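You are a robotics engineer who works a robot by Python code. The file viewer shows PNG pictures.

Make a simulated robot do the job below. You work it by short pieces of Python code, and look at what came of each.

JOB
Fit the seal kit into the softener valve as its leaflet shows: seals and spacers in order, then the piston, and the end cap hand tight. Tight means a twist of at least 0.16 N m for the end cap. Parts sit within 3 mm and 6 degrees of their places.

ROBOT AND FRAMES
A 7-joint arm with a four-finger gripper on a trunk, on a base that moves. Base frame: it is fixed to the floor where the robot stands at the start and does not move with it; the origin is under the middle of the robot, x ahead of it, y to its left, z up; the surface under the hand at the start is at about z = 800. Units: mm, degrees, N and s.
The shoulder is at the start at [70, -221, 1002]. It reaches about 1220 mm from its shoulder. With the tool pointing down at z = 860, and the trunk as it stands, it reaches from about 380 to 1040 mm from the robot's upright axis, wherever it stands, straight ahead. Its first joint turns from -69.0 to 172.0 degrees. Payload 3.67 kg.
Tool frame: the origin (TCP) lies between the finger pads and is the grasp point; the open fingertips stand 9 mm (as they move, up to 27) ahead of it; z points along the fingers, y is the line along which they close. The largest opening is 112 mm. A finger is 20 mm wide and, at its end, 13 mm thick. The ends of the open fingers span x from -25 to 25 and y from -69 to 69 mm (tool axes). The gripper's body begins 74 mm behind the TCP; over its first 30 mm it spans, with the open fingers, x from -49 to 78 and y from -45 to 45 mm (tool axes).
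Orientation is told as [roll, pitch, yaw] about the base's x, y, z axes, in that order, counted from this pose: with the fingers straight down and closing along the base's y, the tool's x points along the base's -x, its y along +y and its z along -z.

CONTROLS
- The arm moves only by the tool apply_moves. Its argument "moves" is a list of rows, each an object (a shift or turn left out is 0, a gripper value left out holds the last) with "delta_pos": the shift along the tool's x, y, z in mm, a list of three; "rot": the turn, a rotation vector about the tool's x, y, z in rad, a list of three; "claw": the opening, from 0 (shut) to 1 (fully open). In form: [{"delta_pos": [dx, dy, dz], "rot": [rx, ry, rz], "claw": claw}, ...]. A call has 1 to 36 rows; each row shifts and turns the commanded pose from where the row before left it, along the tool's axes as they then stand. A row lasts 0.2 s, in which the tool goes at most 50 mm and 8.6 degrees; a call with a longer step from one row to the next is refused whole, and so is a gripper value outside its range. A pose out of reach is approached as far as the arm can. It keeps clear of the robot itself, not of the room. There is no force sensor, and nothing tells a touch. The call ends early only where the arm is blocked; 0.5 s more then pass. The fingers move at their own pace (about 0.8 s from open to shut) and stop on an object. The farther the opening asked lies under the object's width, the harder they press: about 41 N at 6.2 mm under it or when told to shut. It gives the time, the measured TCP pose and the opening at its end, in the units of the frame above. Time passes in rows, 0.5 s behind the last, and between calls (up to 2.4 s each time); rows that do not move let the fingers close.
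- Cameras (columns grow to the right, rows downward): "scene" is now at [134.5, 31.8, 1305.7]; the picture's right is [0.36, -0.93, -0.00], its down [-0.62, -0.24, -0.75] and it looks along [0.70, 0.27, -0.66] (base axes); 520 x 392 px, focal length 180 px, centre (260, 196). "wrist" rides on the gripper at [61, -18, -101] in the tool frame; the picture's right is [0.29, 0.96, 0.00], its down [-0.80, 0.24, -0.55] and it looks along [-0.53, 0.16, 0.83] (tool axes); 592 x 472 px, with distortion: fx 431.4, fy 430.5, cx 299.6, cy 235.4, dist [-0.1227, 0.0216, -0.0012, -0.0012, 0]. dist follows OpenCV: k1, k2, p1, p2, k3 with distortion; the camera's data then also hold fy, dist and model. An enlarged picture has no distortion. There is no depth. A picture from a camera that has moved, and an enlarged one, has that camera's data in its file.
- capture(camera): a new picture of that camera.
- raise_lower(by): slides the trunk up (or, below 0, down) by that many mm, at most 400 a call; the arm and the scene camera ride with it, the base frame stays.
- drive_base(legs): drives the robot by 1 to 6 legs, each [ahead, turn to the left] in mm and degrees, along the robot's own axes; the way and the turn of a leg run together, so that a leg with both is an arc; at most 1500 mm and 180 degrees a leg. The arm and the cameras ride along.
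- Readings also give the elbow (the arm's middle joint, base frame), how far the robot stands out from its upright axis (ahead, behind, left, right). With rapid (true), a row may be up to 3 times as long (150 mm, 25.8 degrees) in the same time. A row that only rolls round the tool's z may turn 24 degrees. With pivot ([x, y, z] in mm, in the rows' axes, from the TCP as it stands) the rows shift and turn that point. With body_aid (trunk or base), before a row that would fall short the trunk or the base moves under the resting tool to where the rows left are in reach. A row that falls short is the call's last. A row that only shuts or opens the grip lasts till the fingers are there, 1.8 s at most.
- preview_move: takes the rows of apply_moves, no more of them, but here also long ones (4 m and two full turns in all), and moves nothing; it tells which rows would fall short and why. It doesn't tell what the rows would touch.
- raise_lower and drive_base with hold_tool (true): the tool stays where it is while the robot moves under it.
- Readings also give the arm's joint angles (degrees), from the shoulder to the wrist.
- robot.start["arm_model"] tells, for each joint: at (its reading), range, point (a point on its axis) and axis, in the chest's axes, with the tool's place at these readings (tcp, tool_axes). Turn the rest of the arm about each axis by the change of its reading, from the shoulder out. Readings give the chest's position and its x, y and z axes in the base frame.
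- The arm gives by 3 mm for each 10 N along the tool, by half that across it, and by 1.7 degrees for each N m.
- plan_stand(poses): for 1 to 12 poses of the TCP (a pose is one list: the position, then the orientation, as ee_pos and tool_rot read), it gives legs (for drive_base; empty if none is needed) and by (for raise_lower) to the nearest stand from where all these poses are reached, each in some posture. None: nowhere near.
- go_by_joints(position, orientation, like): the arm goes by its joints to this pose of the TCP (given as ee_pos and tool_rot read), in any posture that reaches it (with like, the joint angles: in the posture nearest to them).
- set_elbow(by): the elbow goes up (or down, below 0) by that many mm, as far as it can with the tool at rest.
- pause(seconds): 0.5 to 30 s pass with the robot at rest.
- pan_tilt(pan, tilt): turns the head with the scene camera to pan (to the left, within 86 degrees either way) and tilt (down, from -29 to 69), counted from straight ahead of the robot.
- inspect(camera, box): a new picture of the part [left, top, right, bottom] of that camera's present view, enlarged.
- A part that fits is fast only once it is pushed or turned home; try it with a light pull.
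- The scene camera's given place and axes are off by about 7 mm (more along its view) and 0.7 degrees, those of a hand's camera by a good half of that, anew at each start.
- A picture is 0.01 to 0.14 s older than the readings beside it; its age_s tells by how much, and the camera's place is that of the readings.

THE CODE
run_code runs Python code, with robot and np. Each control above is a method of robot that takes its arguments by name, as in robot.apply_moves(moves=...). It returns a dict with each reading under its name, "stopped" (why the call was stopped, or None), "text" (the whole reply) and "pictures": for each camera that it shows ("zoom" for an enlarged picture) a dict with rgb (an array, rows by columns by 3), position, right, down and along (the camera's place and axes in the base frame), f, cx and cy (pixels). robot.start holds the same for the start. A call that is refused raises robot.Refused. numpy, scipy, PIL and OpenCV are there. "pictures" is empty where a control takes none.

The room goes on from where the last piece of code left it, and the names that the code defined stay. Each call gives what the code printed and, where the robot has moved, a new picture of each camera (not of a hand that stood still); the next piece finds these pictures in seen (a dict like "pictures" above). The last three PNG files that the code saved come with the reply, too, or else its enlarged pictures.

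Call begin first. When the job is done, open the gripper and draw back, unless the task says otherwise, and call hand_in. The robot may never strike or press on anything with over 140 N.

Request:
begin()

```text
The code runs in /workdir/runs/start0.
time: 0.0
ee_pos: [632.5, -76.1, 1147.1]
tool_rot: [-0.1, 0.0, 0.0]
width: 111.9
joint angles: [169.6, 2.6, 18.9, 102.1, -6.3, -68.9, 20.4]
elbow: [198.1, -230.9, 1508.2]
trunk travel left (down, up): [-450.0, 390.0]
robot x, y, heading: [0.1, 2.9, -0.1]
stands out: [691.0, 280.0, 300.0, 306.0]
chest position: [-0.1, -0.7, 1001.2]
chest axes: [[1.0, 0.0, -0.0001], [0.0, 1.0, 0.0002], [0.0001, -0.0002, 1.0]]
head pan, tilt: [20.9, 41.4]
at 0 s; pictures: scene, wrist
```

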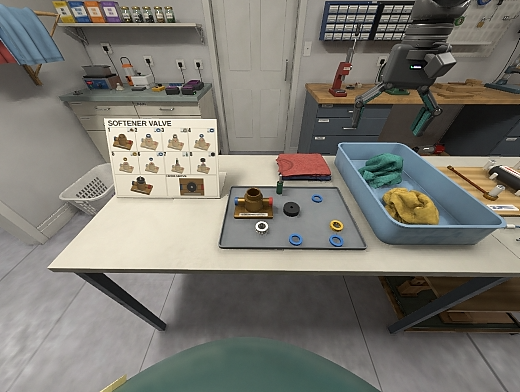

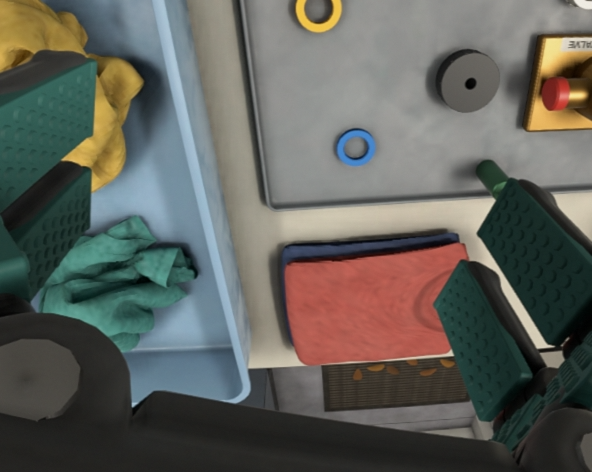

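```python
from PIL import Image
import json
def sv(r,name,key='zoom',scale=1):
    p=r['pictures'][key]
    im=Image.fromarray(p['rgb'])
    if scale!=1: im=im.resize((int(im.width*scale),int(im.height*scale)),Image.LANCZOS)
    im.save(name); return p
print({k:(v if k!='pictures' else None) for k,v in robot.start.items()})
r=robot.inspect(camera='scene',box=[100,110,230,205]); p=sv(r,'a.png'); print(p['rgb'].shape,{k:v for k,v in p.items() if k!='rgb'})
r=robot.inspect(camera='scene',box=[215,160,375,260]); sv(r,'b.png')
```

```text
{'stopped': None, 'text': 'time: 0.0\nee_pos: [632.5, -76.1, 1147.1]\ntool_rot: [-0.1, 0.0, 0.0]\nwidth: 111.9\njoint angles: [169.6, 2.6, 18.9, 102.1, -6.3, -68.9, 20.4]\nelbow: [198.1, -230.9, 1508.2]\ntrunk travel left (down, up): [-450.0, 390.0]\nrobot x, y, heading: [0.1, 2.9, -0.1]\nstands out: [691.0, 280.0, 300.0, 306.0]\nchest position: [-0.1, -0.7, 1001.2]\nchest axes: [[1.0, 0.0, -0.0001], [0.0, 1.0, 0.0002], [0.0001, -0.0002, 1.0]]\nhead pan, tilt: [20.9, 41.4]', 'time': 0.0, 'ee_pos': [632.5, -76.1, 1147.1], 'tool_rot': [-0.1, 0.0, 0.0], 'width': 111.9, 'joint angles': [169.6, 2.6, 18.9, 102.1, -6.3, -68.9, 20.4], 'elbow': [198.1, -230.9, 1508.2], 'trunk travel left (down, up)': [-450.0, 390.0], 'robot x, y, heading': [0.1, 2.9, -0.1], 'stands out': [691.0, 280.0, 300.0, 306.0], 'chest position': [-0.1, -0.7, 1001.2], 'chest axes': [[1.0, 0.0, -0.0001], [0.0, 1.0, 0.0002], [0.0001, -0.0002, 1.0]], 'head pan, tilt': [20.9, 41.4], 'pictures': None, 'arm_model': {'at': [169.6, 2.61, 18.88, 102.13, -6.25, -68.91, 20.43], 'range': [[-66.0, 170.0], [-23.0, 147.0], [-147.0, 147.0], [2.0, 144.0], [-164.0, 164.0], [-115.0, 115.0], [-172.0, 172.0]], 'point': [[69.9, -135.9, 0.1], [69.9, -221.2, 0.1], [98.0, -228.3, 153.4], [197.7, -233.0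, 505.4], [345.7, -182.2, 484.1], [631.2, -75.9, 366.8], [631.2, -76.0, 311.8]], 'axis': [[0.0, -1.0, 0.0002], [0.9836, 0.0, -0.1805], [0.1803, -0.0454, 0.9826], [-0.3105, 0.9452, 0.1006], [0.8746, 0.3255, -0.3593], [0.3492, -0.9371, 0.001], [0.0009, -0.0007, -1.0]], 'slides': [False, False, False, False, False, False, False], 'tcp': [631.4, -76.1, 145.3], 'tool_axes': [[-1.0, -0.0002, -0.0009], [-0.0002, 1.0, -0.0007], [0.0009, -0.0007, -1.0]]}}
(392, 520, 3) {'position': array([ 134.5,   31.8, 1305.7]), 'right': array([ 3.561e-01, -9.344e-01, -3.000e-04]), 'down': array([-0.6182, -0.2354, -0.75  ]), 'along': array([ 0.7007,  0.2672, -0.6615]), 'f': 721.2, 'cx': 640.0, 'cy': 350.0, 'age_s': 0.043}
at 0 s; pictures: a.png, b.png
```

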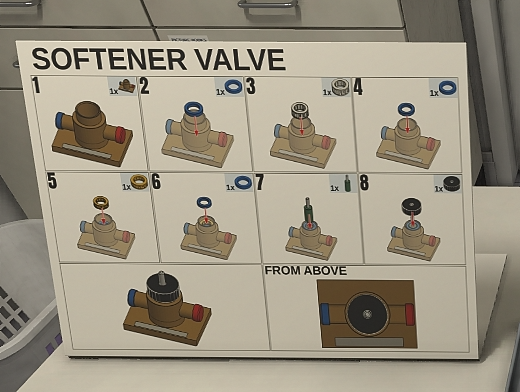

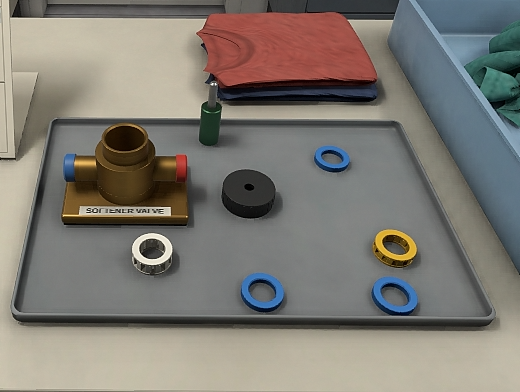

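```python
r=robot.inspect(camera='scene',box=[104,124,164,176]); sv(r,'a.png',scale=2)
r=robot.inspect(camera='scene',box=[160,124,222,176]); sv(r,'b.png',scale=2)
r=robot.inspect(camera='scene',box=[225,175,305,240]); sv(r,'c.png',scale=2)
```

```text
at 0 s; pictures: a.png, b.png, c.png
```

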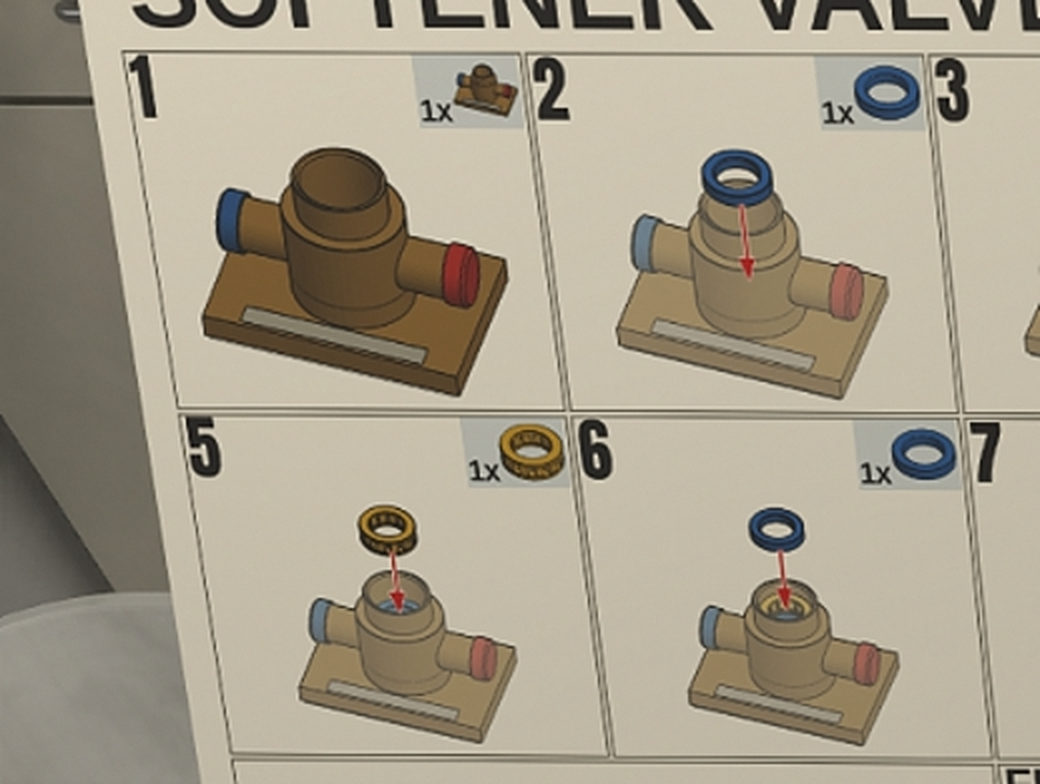

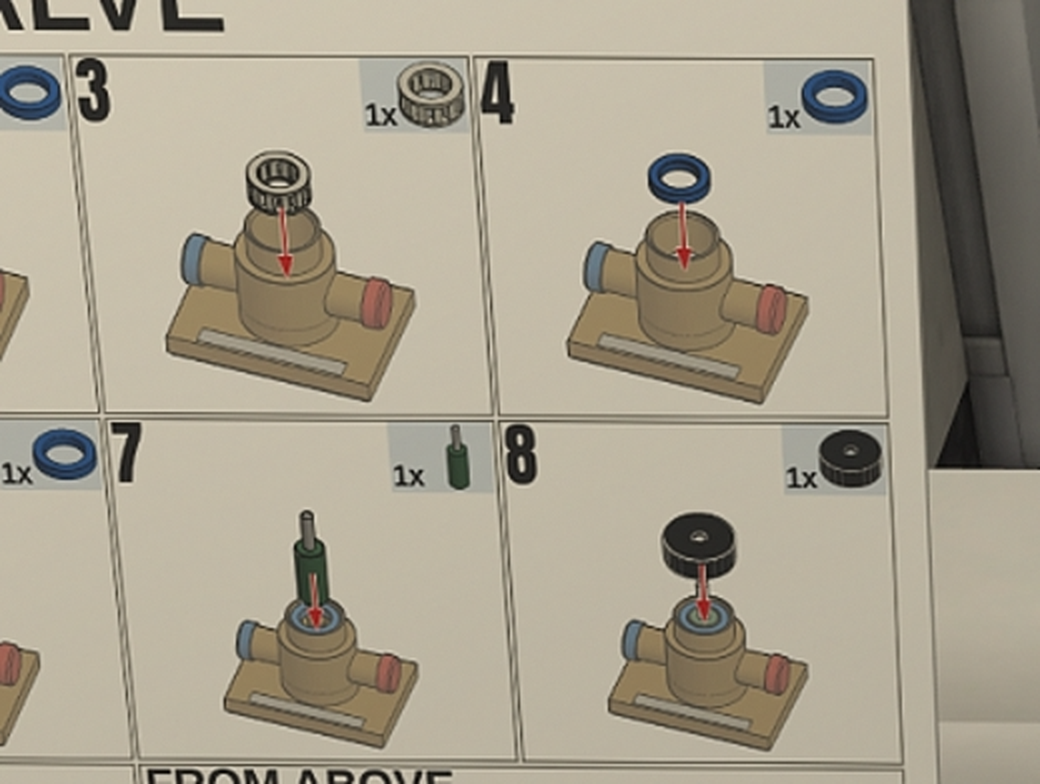

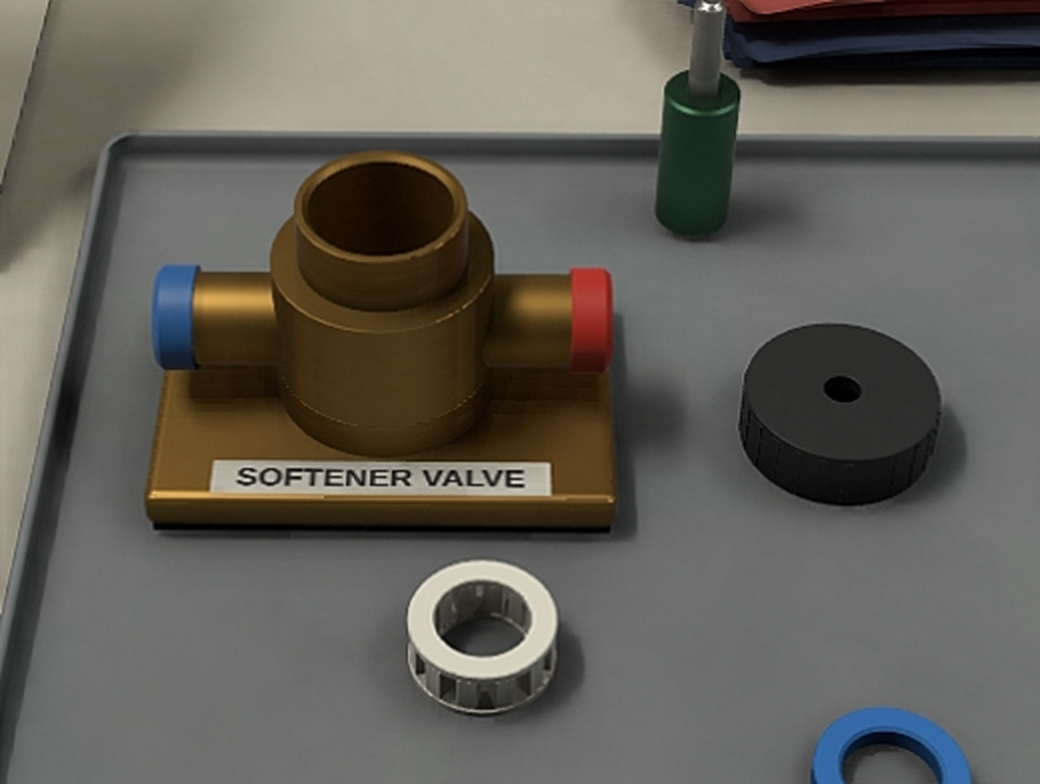

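```python
import cv2
from scipy.spatial.transform import Rotation as Rot
R0=np.diag([-1.,1,-1])
def Rof(rpy): return Rot.from_euler('xyz',rpy,degrees=True).as_matrix()@R0
def rpyof(R): return Rot.from_matrix(R@R0.T).as_euler('xyz',degrees=True)
def ray(p,u,v):
    if 'dist' in p and p['dist'] is not None:
        K=np.array([[p['f'],0,p['cx']],[0,p.get('fy',p['f']),p['cy']],[0,0,1.]])
        x,y=cv2.undistortPointsIter(np.array([[[u,v]]],float),K,np.array(p['dist'],float),None,None,(3,50,1e-9))[0,0]
    else:
        x=(u-p['cx'])/p['f']; y=(v-p['cy'])/p['f']
    d=np.array(p['right'])*x+np.array(p['down'])*y+np.array(p['along'])
    return np.array(p['position'],float),d/np.linalg.norm(d)
def onz(p,u,v,z):
    o,d=ray(p,u,v); return o+d*(z-o[2])/d[2]
def proj(p,X):
    X=np.atleast_2d(np.array(X,float))-np.array(p['position'])
    c=np.stack([X@np.array(p['right']),X@np.array(p['down']),X@np.array(p['along'])],1)
    x=c[:,0]/c[:,2]; y=c[:,1]/c[:,2]
    if 'dist' in p and p['dist'] is not None:
        k1,k2,p1,p2,k3=p['dist']; r2=x*x+y*y; g=1+k1*r2+k2*r2**2+k3*r2**3
        x,y=x*g+2*p1*x*y+p2*(r2+2*x*x), y*g+p1*(r2+2*y*y)+2*p2*x*y
    return np.stack([p['f']*x+p['cx'],p.get('fy',p['f'])*y+p['cy']],1)
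s=robot.start['pictures']['scene']; w=robot.start['pictures']['wrist']
print({k:v for k,v in w.items() if k!='rgb'})
for n,(u,v,z) in dict(valve_top=(253.7,191.5,880),valve_base=(253.5,208,815),white=(262,225,820),b1=(296,239,808),b2=(336,240.5,808),b3=(317.3,198.5,808),yel=(336.5,225,815),cap=(291.5,206.5,825),piston=(279.5,193,803),trayFL=(219,247,805),trayFR=(367,248,805),trayBL=(231,187,805),trayBR=(338,188,805)).items():
    print(n,onz(s,u,v,z).round(1))
for n,(u,v,z) in dict(b3=(356,147,808),yel=(318,8,815),cap=(470,83,825)).items():
    print(n,onz(w,u,v,z).round(1))
def tri(obs):
    A=np.zeros((3,3));b=np.zeros(3)
    for p,u,v in obs:
        o,d=ray(p,u,v);M=np.eye(3)-np.outer(d,d);A+=M;b+=M@o
    X=np.linalg.solve(A,b)
    return X,[ (proj(p,X)[0]-[u,v]).round(1) for p,u,v in obs]
print(tri([(s,317.3,198.5),(w,356,147)]),tri([(s,291.5,205.5),(w,470,83)]))
```

```text
{'position': array([ 569.3,  -95.4, 1247.5]), 'right': array([-2.863e-01,  9.581e-01,  3.000e-04]), 'down': array([0.7978, 0.2383, 0.5537]), 'along': array([ 0.5305,  0.1588, -0.8326]), 'f': 431.4, 'cx': 299.6, 'cy': 235.4, 'fy': 430.5, 'dist': array([-0.1227,  0.0216, -0.0012, -0.0012,  0.    ]), 'model': 'radial', 'age_s': 0.042}
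valve_top [600.5 234.3 880. ]
valve_base [580.6 228.5 815. ]
white [510.3 167.8 820. ]
b1 [504.2  46.3 808. ]
b2 [544.9 -76.8 808. ]
b3 [730.9   7.3 808. ]
yel [606.4 -73.  815. ]
cap [630.   93.3 825. ]
piston [715.  163.5 803. ]
trayFL [389.5 268.6 805. ]
trayFR [ 552.9 -170.8  805. ]
trayBL [675.5 376.2 805. ]
trayBR [837.5 -69.1 805. ]
b3 [721.4  14.  808. ]
yel [600.5 -68.2 815. ]
cap [618.6  94.  825. ]
(array([716.27055719,   9.29481751, 821.11210642]), [array([-0.3, -0.2]), array([-1.1, -0.9])]) (array([617.76742657,  90.13846423, 839.88747981]), [array([0.5, 0.5]), array([2.2, 1.9])])
at 0 s; pictures: none, as the robot has not moved
```

```python
ST={'last':robot.start,'claw':1.0}
CMD={'p':np.array(robot.start['ee_pos'],float),'R':Rof(robot.start['tool_rot'])}
def rows_to(p0,Ra,p1,Rb,step=40,astep=7.5,claw=None,n=None):
    rv=Rot.from_matrix(Ra.T@Rb).as_rotvec()
    if n is None: n=max(1,int(np.ceil(np.linalg.norm(p1-p0)/step-1e-6)),int(np.ceil(np.degrees(np.linalg.norm(rv))/astep-1e-6)))
    rows=[];R=Ra.copy()
    for i in range(n):
        row={'delta_pos':[float(a) for a in R.T@(p1-p0)/n],'rot':[float(a) for a in rv/n]}
        if claw is not None: row['claw']=float(claw)
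        rows.append(row); R=R@Rot.from_rotvec(rv/n).as_matrix()
    return rows
def show(r,pre=''):
    print(pre,'t',r.get('time'),'pos',r.get('ee_pos'),'rot',r.get('tool_rot'),'w',r.get('width'),'q',r.get('joint angles'),'STOP:' if r.get('stopped') else '',r.get('stopped') or '')
def prev(p,rpy):
    r=robot.preview_move(moves=rows_to(CMD['p'],CMD['R'],np.array(p,float),Rof(rpy),n=1)); return r['text']
for p in [(590,230,900),(510,168,815),(504,46,812),(545,-77,812),(725,10,812),(715,163,840)]:
    for yaw in (20,):
        print(p,yaw,prev(p,[0,0,yaw]))
print(robot.plan_stand(poses=[[590,230,900,0,0,20],[510,168,815,0,0,20],[504,46,812,0,0,20],[545,-77,812,0,0,20],[725,10,812,0,0,20],[715,163,840,0,0,20],[590,230,900,0,0,110],[590,230,900,0,0,-70]])['text'])
```

```text
(590, 230, 900) 20 every row is in reach
(510, 168, 815) 20 every row is in reach
(504, 46, 812) 20 every row is in reach
(545, -77, 812) 20 every row is in reach
(725, 10, 812) 20 every row is in reach
(715, 163, 840) 20 every row is in reach
legs: []
by: 0.0
at 0 s; pictures: scene, wrist
```

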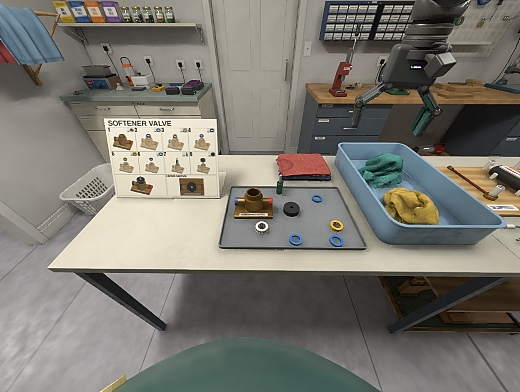

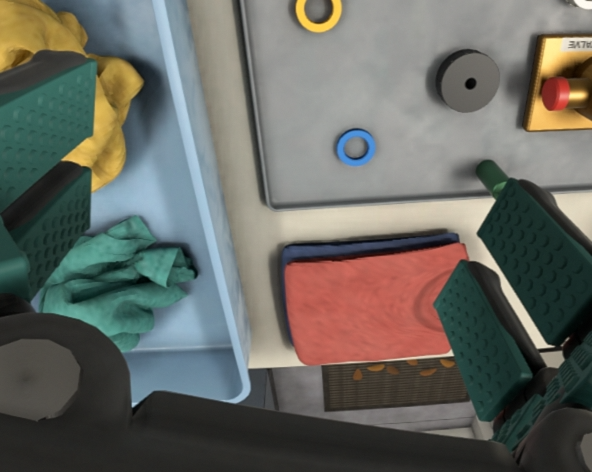

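```python
def do(rows,**kw):
    out=None
    for i in range(0,len(rows),36):
        ch=rows[i:i+36]
        out=robot.apply_moves(moves=ch,**kw)
        for row in ch:
            CMD['p']=CMD['p']+CMD['R']@np.array(row.get('delta_pos',[0,0,0]),float)
            CMD['R']=CMD['R']@Rot.from_rotvec(row.get('rot',[0,0,0])).as_matrix()
            if 'claw' in row: ST['claw']=row['claw']
        ST['last']=out
        if out['stopped']:
            print('STOPPED',out['text']); sync(); break
    return out
def sync():
    CMD['p']=np.array(ST['last']['ee_pos'],float); CMD['R']=Rof(ST['last']['tool_rot'])
def go(p,rpy=None,step=40,astep=7.5,claw=None,hold=0,quiet=False):
    Rb=CMD['R'] if rpy is None else (Rof(rpy) if np.ndim(rpy)==1 else rpy)
    rows=rows_to(CMD['p'],CMD['R'],np.array(p,float),Rb,step,astep,claw)+[{'delta_pos':[0,0,0]}]*hold
    r=do(rows)
    if not quiet: show(r)
    return r
VIEWS=[]
def cap(cam='wrist',name=None,scale=1):
    r=robot.capture(camera=cam); p=r['pictures'][cam]
    p['ee']=np.array(ST['last']['ee_pos'],float); p['R']=Rof(ST['last']['tool_rot'])
    if cam=='wrist': VIEWS.append(p)
    if name: sv(r,name,cam,scale)
    return p
r=go([540,60,1050],[0,0,0],hold=1)
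print(r['text'], r['pictures'].keys())
v0=cap()
r=robot.inspect(camera='scene',box=[270,0,420,150]); sv(r,'a.png',scale=2)
```

```text
t 2.0 pos [539.0, 59.2, 1048.9] rot [-0.1, 0.0, 0.0] w 111.9 q [165.3, 3.6, 38.3, 113.5, -14.1, -57.7, 44.5]  
time: 2.0
ee_pos: [539.0, 59.2, 1048.9]
tool_rot: [-0.1, 0.0, 0.0]
width: 111.9
joint angles: [165.3, 3.6, 38.3, 113.5, -14.1, -57.7, 44.5]
elbow: [229.5, -229.7, 1497.4]
joints allow a turn about the tool's z of: [130.0, -260.0]
trunk travel left (down, up): [-450.0, 390.0]
robot x, y, heading: [0.1, 2.9, -0.1]
stands out: [607.0, 280.0, 300.0, 320.0]
chest position: [-0.1, -0.8, 1001.0]
chest axes: [[1.0, 0.0, -0.0001], [0.0, 1.0, 0.0003], [0.0001, -0.0003, 1.0]]
head pan, tilt: [20.9, 41.4] dict_keys([])
at 2 s; pictures: scene, wrist, a.png
```

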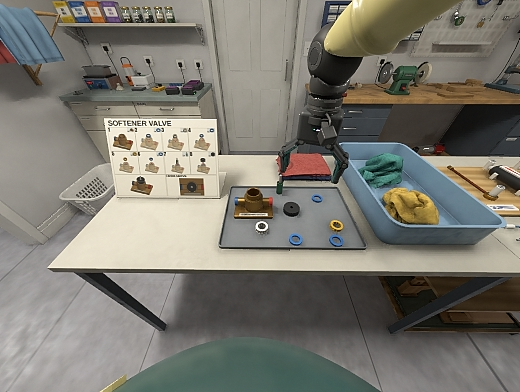

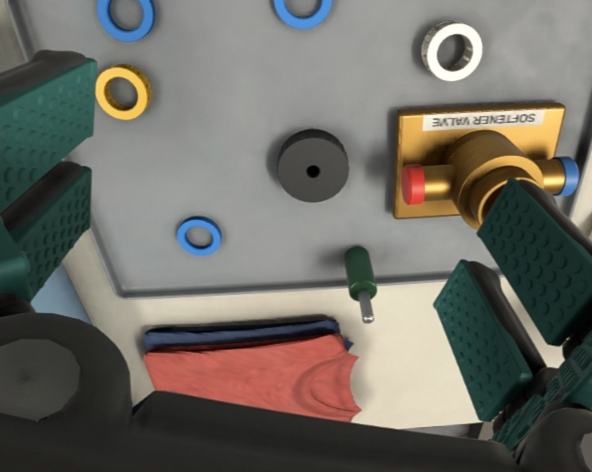

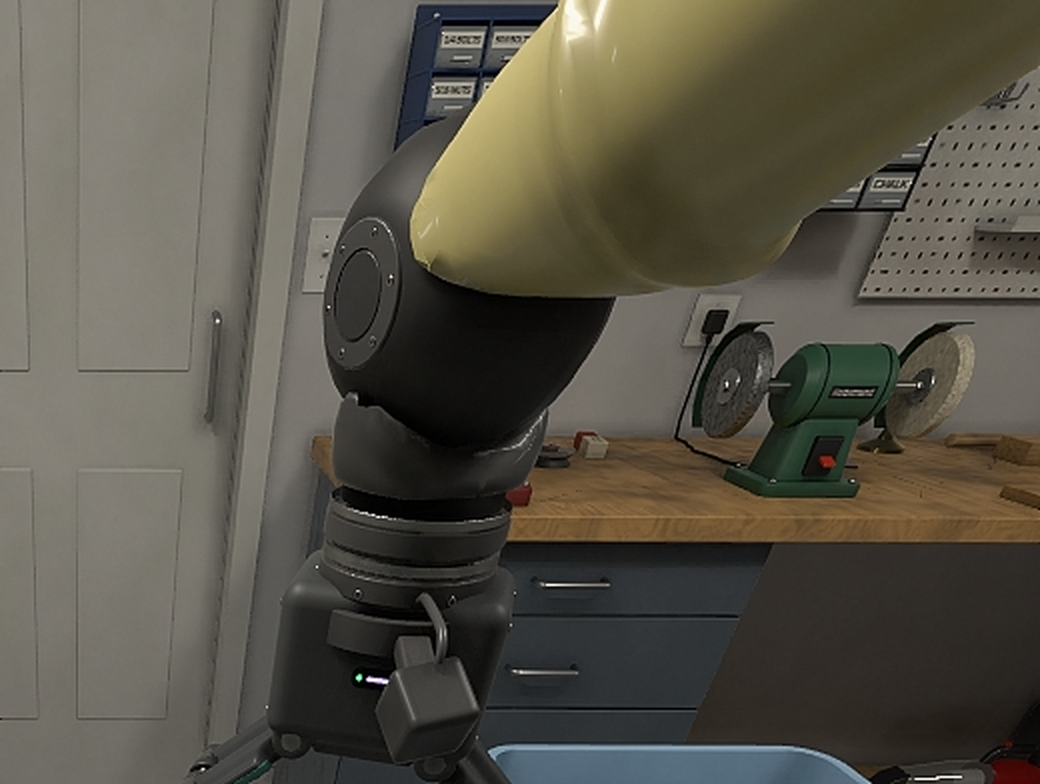

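```python
poses=[([470,20,990],[0,0,0]),([500,160,990],[0,0,0]),([560,120,1000],[0,0,-60]),([580,30,1000],[0,0,60]),([600,0,1000],[0,0,120])]
for p,o in poses:
    go(p,o,hold=2); cap()
def mont(ims,name,cols=3):
    h=max(i.shape[0] for i in ims);w=max(i.shape[1] for i in ims)
    rows=(len(ims)+cols-1)//cols
    M=np.zeros((h*rows,w*cols,3),np.uint8)
    for k,i in enumerate(ims): M[(k//cols)*h:(k//cols)*h+i.shape[0],(k%cols)*w:(k%cols)*w+i.shape[1]]=i
    Image.fromarray(M).save(name)
mont([v['rgb'] for v in VIEWS],'a.png')
```

```text
t 3.4 pos [469.3, 19.0, 990.0] rot [0.0, -0.1, 0.0] w 111.9 q [160.5, 14.7, 46.1, 127.2, -30.5, -53.2, 62.2]  
 t 5.5 pos [497.4, 160.3, 990.3] rot [-0.1, 0.0, 0.0] w 111.9 q [154.9, 1.4, 52.5, 113.5, -25.6, -54.4, 65.1]  
 t 7.8 pos [558.0, 120.3, 1001.7] rot [0.1, 0.2, -60.1] w 111.9 q [162.2, -5.7, 37.3, 109.8, -7.6, -52.7, 101.8]  
 t 11.5 pos [579.2, 30.3, 999.4] rot [0.1, 0.0, 59.9] w 111.9 q [143.5, 20.6, 55.4, 113.7, -45.1, -66.4, 7.4]  
 t 13.6 pos [600.2, 0.2, 1000.8] rot [0.2, 0.2, 120.1] w 111.9 q [133.8, 28.1, 65.1, 112.8, -54.7, -76.1, -48.6]
at 14 s; pictures: scene, wrist, a.png
```

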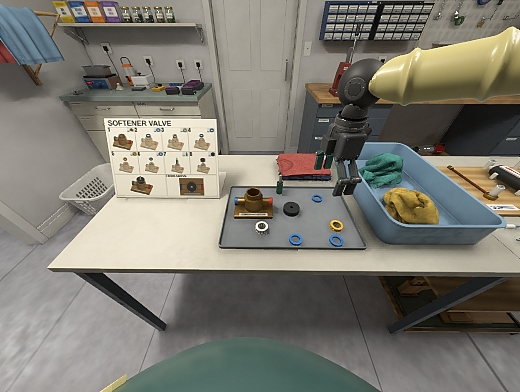

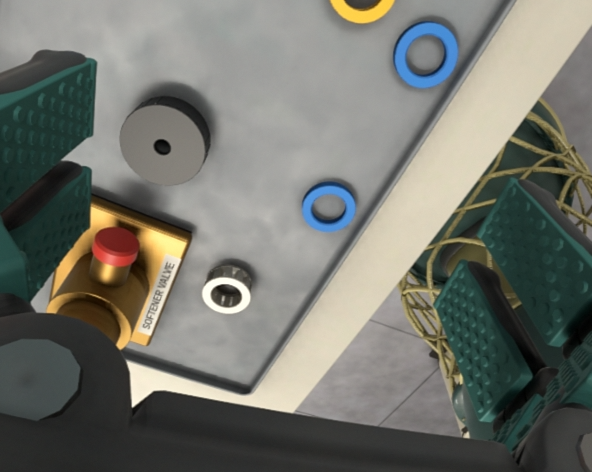

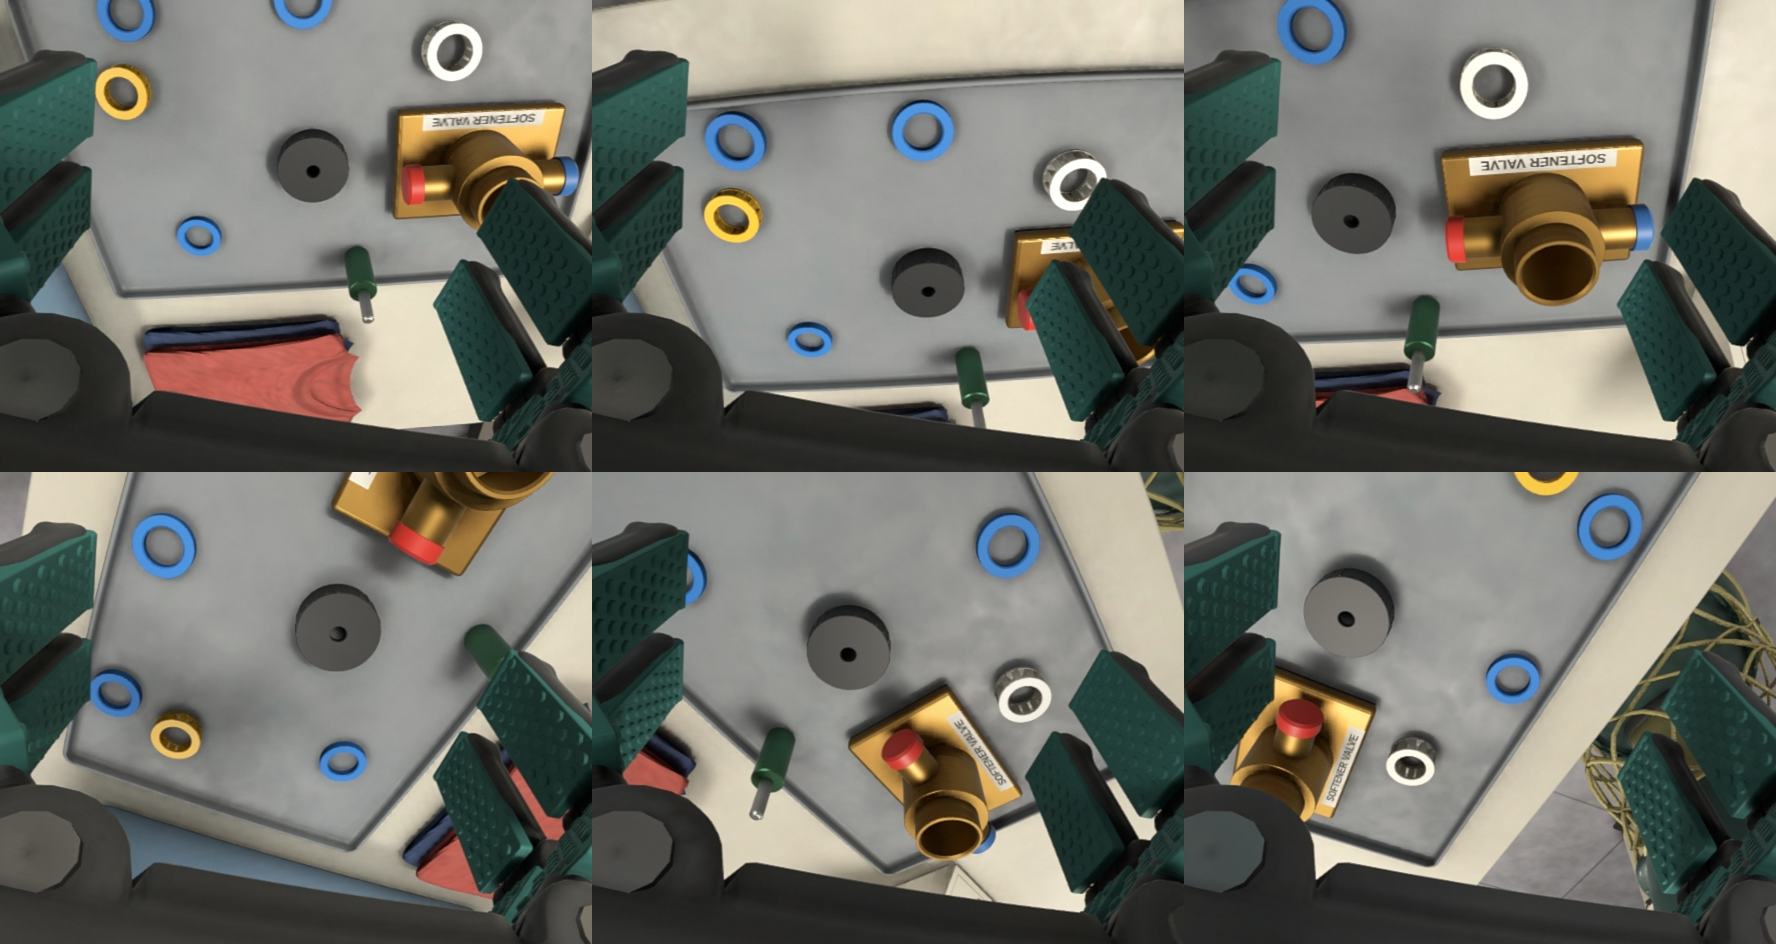

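```python
from scipy.optimize import least_squares
obs={0:dict(yel=(122,94),b3=(199,237),cap=(313,171.5),white=(452.5,53),rod=(368,317)),
1:dict(b2=(735-592,142),b1=(923-592,132),yel=(732-592,217),b3=(809-592,341),cap=(928-592,291.5)),
2:dict(white=(1493.5-1184,86),cap=(1351-1184,221),rod=(1415-1184,386),valve=(1556-1184,272),b1=(1312-1184,31)),
3:dict(b1=(164,547-472),cap=(338,634-472),b2=(116,694-472),yel=(175,738.5-472),b3=(343,763-472)),
4:dict(b1=(1008-592,547-472),cap=(848-592,654.5-472),white=(1024-592,699-472),valve=(949-592,838-472),rod=(757-592,815-472)),
5:dict(b2=(426,56),b1=(329,208),cap=(162.5,146.5),white=(226.5,295))}
names=['b1','b2','b3','yel','white','cap','valve','rod']
def camR(p): return np.stack([p['right'],p['down'],p['along']],1)
def corr(p,h,dv=None):
    q=dict(p); Rc=camR(p); U,_,Vt=np.linalg.svd(Rc); Rc=U@Vt
    pos=np.array(p['position'])+Rc@h[:3]; Rc=Rc@Rot.from_rotvec(np.radians(h[3:6])).as_matrix()
    if dv is not None:
        pos=pos+dv[:3]; Rc=Rot.from_rotvec(np.radians(dv[3:])).as_matrix()@Rc
    q['position']=pos; q['right'],q['down'],q['along']=Rc.T; return q
X0=np.array([tri([(VIEWS[i],*o[n]) for i,o in obs.items() if n in o])[0] for n in names]); print(X0.round(1))
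def res(x):
    h=x[:6];X=x[6:].reshape(-1,3);r=[h[:3]/3,h[3:]/0.4]
    for i,o in obs.items():
        q=corr(VIEWS[i],h)
        for n,uv in o.items(): r.append((proj(q,X[names.index(n)])[0]-uv)/1.0)
    return np.concatenate(r)
sol=least_squares(res,np.r_[np.zeros(6),X0.ravel()]); H=sol.x[:6]; print(H.round(2)); P={n:x for n,x in zip(names,sol.x[6:].reshape(-1,3))}
for n in P: print(n,P[n].round(1))
print(sol.fun[6:].reshape(-1,2).round(1).tolist())
```

```text
[[502.7  51.5 805.2]
 [546.6 -71.8 804.2]
 [730.9  15.3 804.6]
 [605.5 -67.4 812.5]
 [504.  169.3 816. ]
 [626.6  97.7 820. ]
 [581.8 230.9 886.8]
 [709.9 170.  891.1]]
[1.35 3.51 2.49 0.15 0.04 0.44]
b1 [503.7  53.8 809.9]
b2 [546.3 -68.4 809.8]
b3 [729.8  17.1 808.2]
yel [606.3 -64.  814.9]
white [504.9 170.4 820. ]
cap [625.8  98.7 824.5]
valve [582.1 231.3 889.9]
rod [709.  170.9 893.2]
[[-0.1, -1.2], [-0.1, -0.0], [-0.4, -0.8], [0.0, -0.9], [0.2, -0.3], [0.4, -0.0], [-0.8, -0.2], [-0.5, 1.1], [-0.1, 0.2], [-0.5, -0.1], [-0.1, 0.3], [0.8, 0.6], [-0.0, 0.3], [-0.0, -0.2], [-0.1, -0.6], [0.6, 0.2], [-0.0, 0.2], [-0.4, 0.2], [0.6, -0.6], [-0.0, -0.2], [0.0, 0.8], [-0.2, 0.7], [-0.2, 1.3], [-0.1, 0.2], [-0.1, -0.1], [-0.1, -0.2], [0.1, 0.2], [0.6, -0.1], [0.5, -0.8]]
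at 14 s; pictures: none, as the robot has not moved
```

```python
def zoom(cam,X,half,name=None,scale=1,base=None):
    b=robot.capture(camera=cam)['pictures'][cam] if base is None else base
    if cam=='wrist': b=corr(b,H)
    u,v=proj(b,X)[0]; Hh,Ww=b['rgb'].shape[:2]
    hw=half*Ww/Hh
    u=np.clip(u,hw,Ww-hw); v=np.clip(v,half,Hh-half)
    box=[int(round(a)) for a in (u-hw,v-half,u+hw,v+half)]
    r=robot.inspect(camera=cam,box=box); p=r['pictures']['zoom']
    p['ee']=np.array(ST['last']['ee_pos'],float); p['R']=Rof(ST['last']['tool_rot']); p['cam']=cam
    if name: sv(r,name,'zoom',scale)
    return p
def grip(mm,hold=2):
    r=do([{'claw':float(np.clip(mm/112,0,1))}]+[{'delta_pos':[0,0,0]}]*hold); show(r); return r
go([560,60,1000],[0,0,100],hold=1)
z1=zoom('scene',CMD['p']+[0,0,25],35)
grip(45)
z2=zoom('scene',CMD['p']+[0,0,25],35)
go([560,60,1000],[0,0,4],hold=1)
z3=zoom('scene',CMD['p']+[0,0,25],35)
grip(0)
z4=zoom('scene',CMD['p']+[0,0,25],35)
w4=cap()
grip(45)
w5=cap()
mont([z['rgb'] for z in (z1,z2,z3,z4,w4,w5)],'a.png')
```

```text
t 14.9 pos [560.3, 59.2, 997.9] rot [0.1, -0.1, 99.9] w 111.9 q [137.2, 21.5, 64.6, 114.3, -50.3, -70.9, -24.2]  
 t 16.0 pos [560.0, 59.4, 997.7] rot [0.1, -0.2, 99.9] w 45.2 q [137.2, 21.5, 64.6, 114.3, -50.3, -70.9, -24.2]  
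 t 19.1 pos [560.3, 60.9, 999.7] rot [0.3, 0.1, 3.7] w 45.2 q [153.8, 10.2, 45.6, 114.1, -30.2, -57.2, 54.0]  
 t 20.3 pos [559.9, 59.7, 999.5] rot [0.3, 0.1, 4.0] w 0.0 q [153.8, 10.2, 45.6, 114.2, -30.2, -57.2, 54.0]  
 t 21.5 pos [559.9, 60.0, 1000.0] rot [-0.3, 0.1, 4.0] w 44.9 q [153.9, 9.9, 45.5, 114.1, -30.2, -57.4, 54.0]
at 22 s; pictures: scene, wrist, a.png
```

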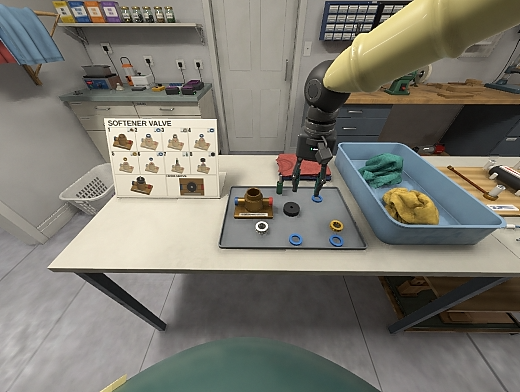

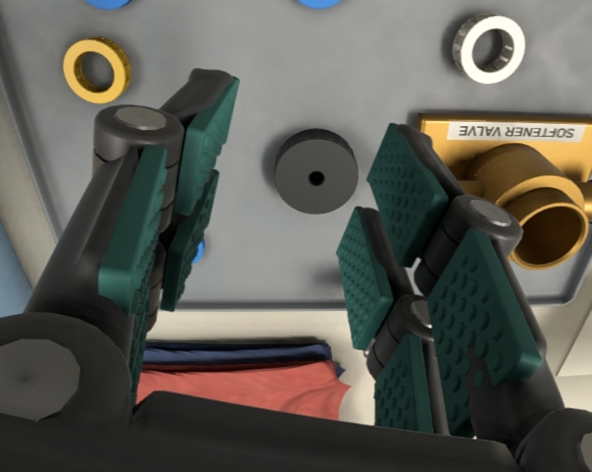

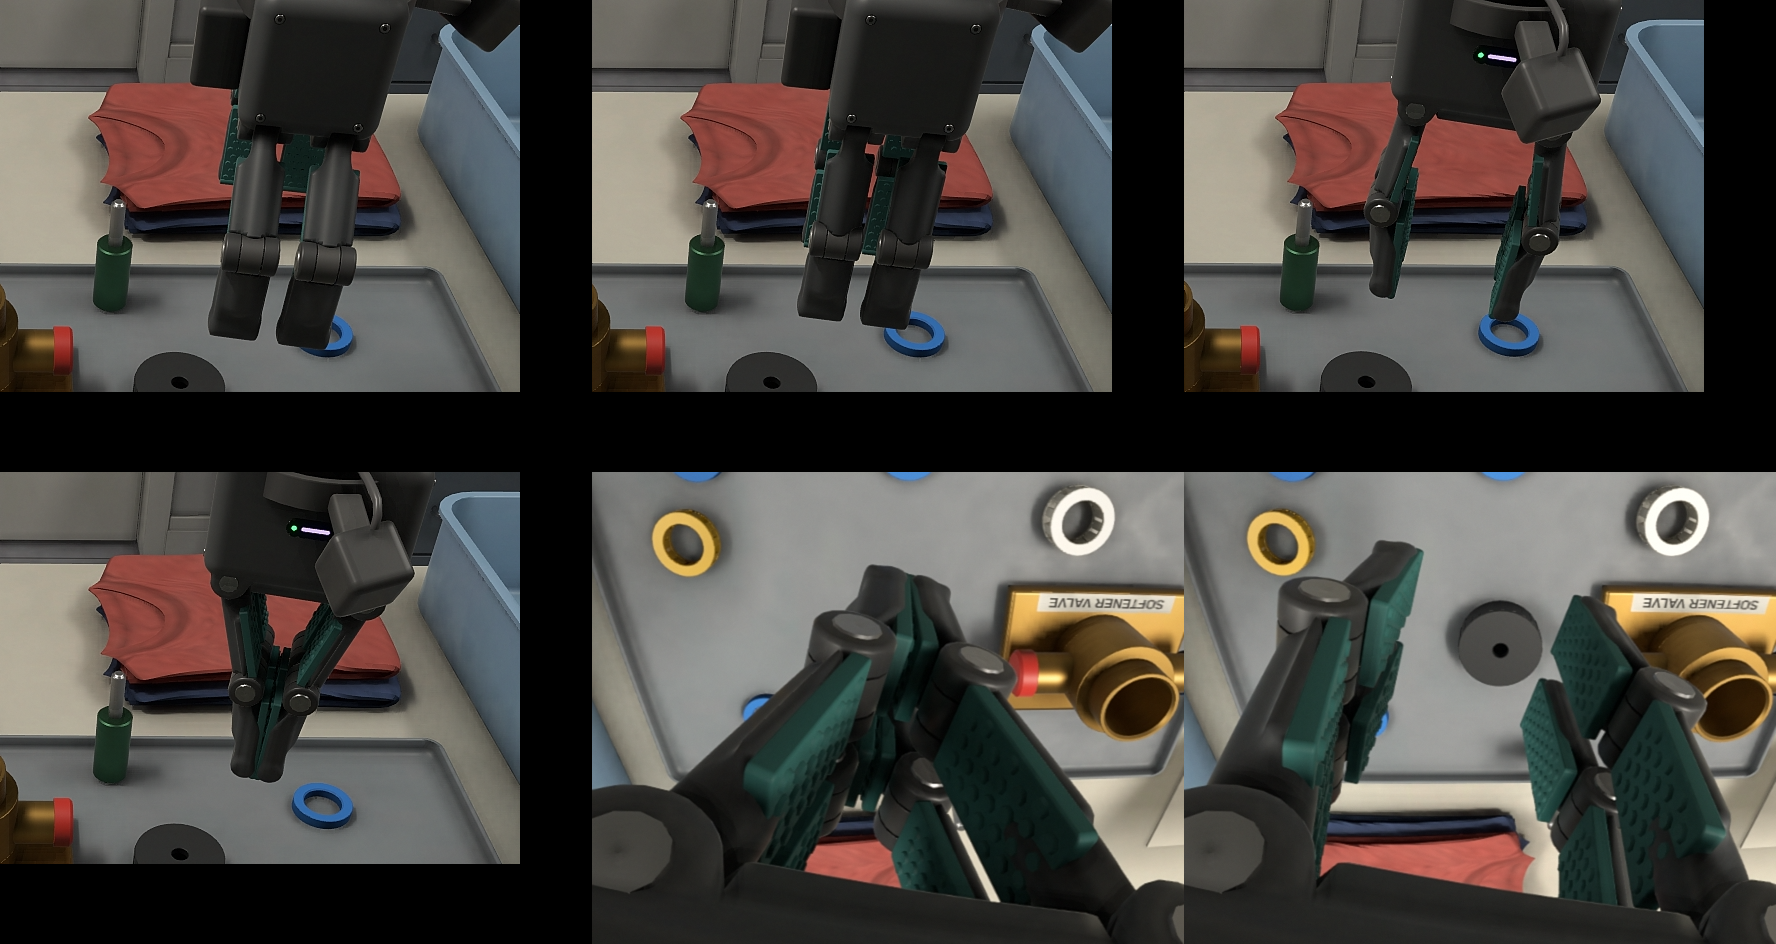

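```python
grip(112)
Z=[]
go([560,200,990],[0,0,0],hold=2)
b=cap()
for n,hf in (('valve',75),('white',50)): 
    z=zoom('wrist',P[n],hf,base=b); z['n']=n; Z.append(z)
print({k:v for k,v in z.items() if k!='rgb'}, z['rgb'].shape)
go([650,245,990],[0,12,0],hold=2)
b=cap()
for n,hf in (('valve',80),('rod',80)): 
    z=zoom('wrist',P[n]-[0,0,20*(n=='rod')],hf,base=b); z['n']=n; Z.append(z)
mont([z['rgb'] for z in Z],'a.png',2)
```

```text
t 23.1 pos [560.0, 60.0, 999.7] rot [-0.2, 0.1, 4.0] w 112.1 q [153.9, 9.9, 45.5, 114.1, -30.2, -57.3, 54.0]  
 t 24.5 pos [558.8, 199.8, 989.4] rot [0.0, -0.1, 0.3] w 112.1 q [150.4, -3.2, 51.0, 103.3, -24.9, -57.5, 61.5]  
{'position': array([ 497.6,  179.8, 1090.6]), 'right': array([-0.2922,  0.9563, -0.0018]), 'down': array([0.795 , 0.2439, 0.5553]), 'along': array([ 0.5315,  0.1609, -0.8317]), 'f': 1895.3, 'cx': 407.9, 'cy': 1079.1, 'age_s': 0.047, 'ee': array([558.8, 199.8, 989.4]), 'R': array([[-9.99984769e-01, -5.23596383e-03,  1.74530444e-03],
       [-5.23595586e-03,  9.99986292e-01,  9.13847620e-06],
       [-1.74532837e-03, -8.47032947e-22, -9.99998477e-01]]), 'cam': 'wrist', 'n': 'white'} (476, 592, 3)
 t 25.8 pos [650.9, 245.6, 989.1] rot [-0.1, 12.0, 0.2] w 112.1 q [137.0, -7.1, 50.9, 81.2, -20.3, -74.4, 54.1]
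at 26 s; pictures: scene, wrist, a.png
```

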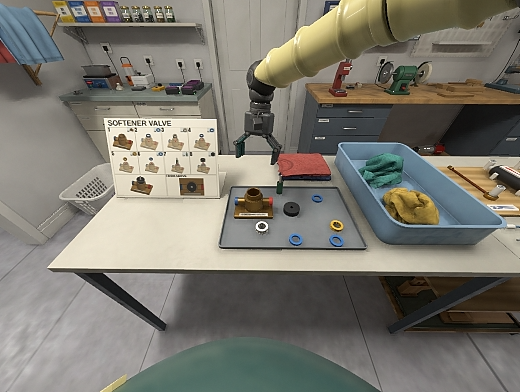

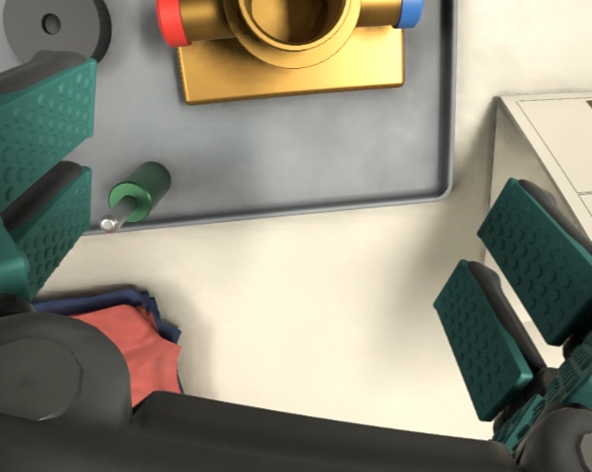

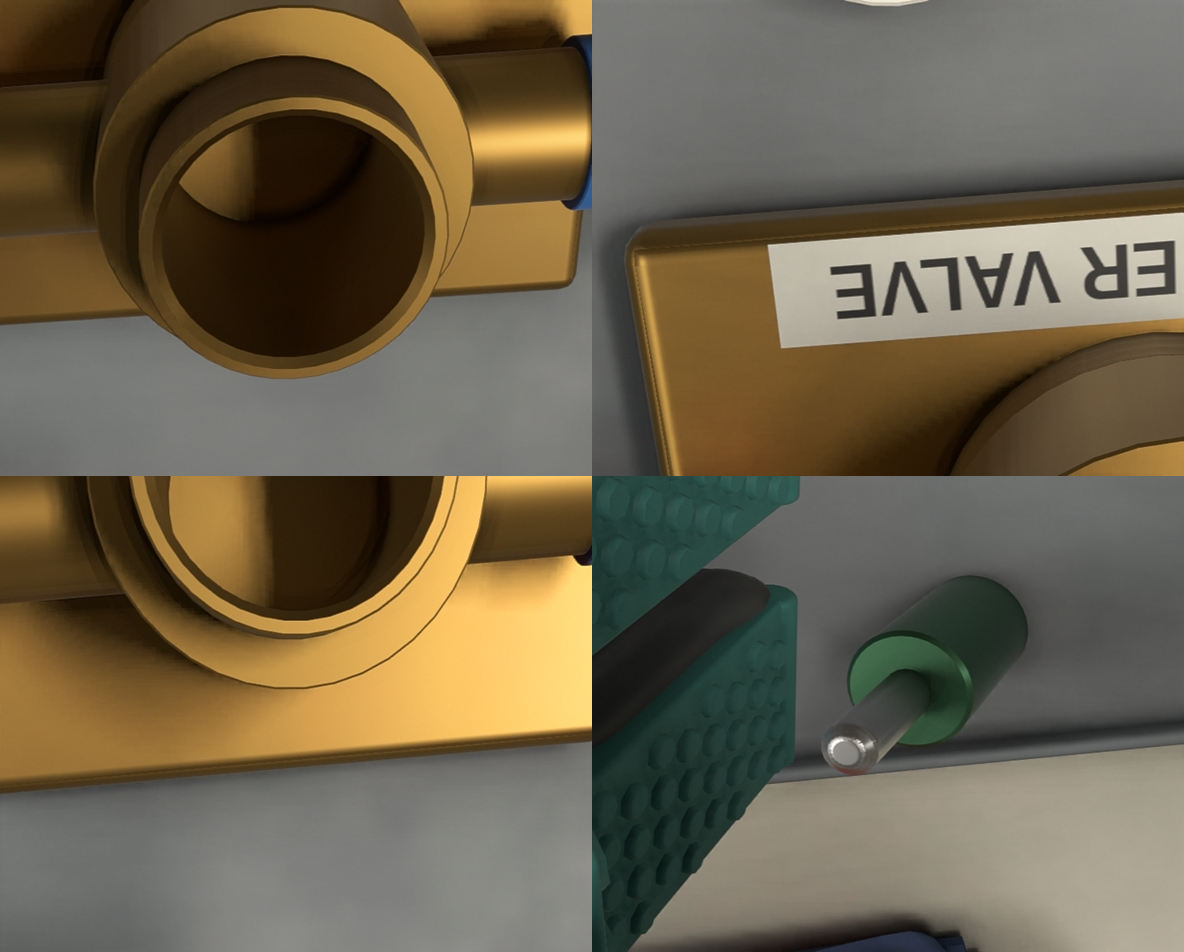

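```python
from scipy.ndimage import map_coordinates, gaussian_filter
def C(p): return corr(p,H) if p.get('cam','wrist')=='wrist' else p
def rect(p,c,half=35,s=8,circles=(),marks=True):
    n=int(2*half*s); g=(np.arange(n)+.5)/s-half
    # picture: up = +x, left = +y
    XX=c[0]-g[:,None]+0*g[None,:]; YY=c[1]-g[None,:]+0*g[:,None]
    uv=proj(C(p),np.stack([XX.ravel(),YY.ravel(),np.full(n*n,c[2])],1)).astype(np.float32)
    im=cv2.remap(p['rgb'],uv[:,0].reshape(n,n),uv[:,1].reshape(n,n),cv2.INTER_CUBIC)
    im=np.ascontiguousarray(im)
    if marks: cv2.drawMarker(im,(n//2,n//2),(255,0,0),cv2.MARKER_CROSS,14,1)
    for r in circles:
        for a in np.arange(0,360,6): cv2.circle(im,(int(n/2+r*s*np.cos(np.radians(a))),int(n/2+r*s*np.sin(np.radians(a)))),1,(0,255,255),-1)
    return im
def edges(p,c,r,pol=0,win=1.5,angs=None,thr=3,chan=None):
    q=C(p); angs=np.arange(0,360,4) if angs is None else np.array(angs)
    img=gaussian_filter(p['rgb'].astype(float),(0.8,0.8,0))
    t=np.arange(-win-.2,win+.2,0.04); out=[]
    for a in np.radians(angs):
        pts=np.stack([c[0]+(r+t)*np.cos(a),c[1]+(r+t)*np.sin(a),np.full(len(t),c[2])],1); uv=proj(q,pts)
        if uv[:,0].min()<2 or uv[:,1].min()<2 or uv[:,0].max()>img.shape[1]-3 or uv[:,1].max()>img.shape[0]-3: continue
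        I=np.stack([map_coordinates(img[...,k],[uv[:,1],uv[:,0]],order=1) for k in range(3)],1)
        I=gaussian_filter(I,(2.5,0)); g=np.gradient(I,axis=0)/0.04
        if chan is not None: m=g@np.array(chan,float)*(pol or 1)
        elif pol==0: m=np.linalg.norm(g,axis=1)
        else: m=pol*g.mean(1)
        k=5+np.argmax(m[5:-5])
        if m[k]>thr and 5<k<len(m)-6: out.append(uv[k])
    return np.array(out)
def planept(q,uv,z):
    if q.get('dist') is not None: return np.array([onz(q,u,v,z) for u,v in uv])
    d=np.outer((uv[:,0]-q['cx'])/q['f'],q['right'])+np.outer((uv[:,1]-q['cy'])/q['f'],q['down'])+np.array(q['along'])
    o=np.array(q['position']); return o+d*((z-o[2])/d[:,2])[:,None]
def fitc(p,c,r,pol=0,win=1.5,angs=None,it=3,fixr=False,**kw):
    c=np.array(c,float)
    for k in range(it):
        uv=edges(p,c,r,pol,win if k==0 else max(win/2**k,0.5),angs,**kw)
        X=planept(C(p),uv,c[2])
        if fixr:
            s=least_squares(lambda x:np.hypot(X[:,0]-x[0],X[:,1]-x[1])-r,c[:2],loss='cauchy',f_scale=0.15); c[:2]=s.x
        else:
            s=least_squares(lambda x:np.hypot(X[:,0]-x[0],X[:,1]-x[1])-x[2],[c[0],c[1],r],loss='cauchy',f_scale=0.15); c[:2]=s.x[:2]; r=s.x[2]
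    ok=abs(s.fun)<0.25
    return dict(c=c,r=r,n=int(ok.sum()),N=len(ok),uv=uv[ok],rms=float(np.sqrt(np.mean(s.fun[ok]**2))))
def pf(f,pre=''): print(pre,f['c'].round(2),'r',round(f['r'],2),'n',f['n'],f['N'],'rms',round(f['rms'],2))
ZV=[Z[0]]
for p,o in (([540,220,950],[0,0,0]),([590,180,950],[0,0,80]),([565,270,950],[0,0,-80])):
    go(p,o,hold=2); z=zoom('wrist',P['valve'],100); ZV.append(z)
mont([rect(z,P['valve'],circles=(22,26.5)) for z in ZV],'a.png',2)
```

```text
t 27.1 pos [540.1, 220.6, 950.3] rot [0.1, -0.2, 0.0] w 112.1 q [149.8, -6.4, 51.1, 105.1, -24.6, -53.0, 64.0]  
 t 29.7 pos [589.3, 180.1, 952.0] rot [0.2, -0.3, 80.2] w 112.1 q [133.6, 6.5, 62.6, 103.3, -48.0, -65.3, -3.9]  
 t 34.8 pos [565.7, 270.8, 949.9] rot [-0.2, -0.2, -79.7] w 112.1 q [150.1, -13.6, 48.2, 97.0, -16.7, -54.5, 137.8]
at 35 s; pictures: scene, wrist, a.png
```

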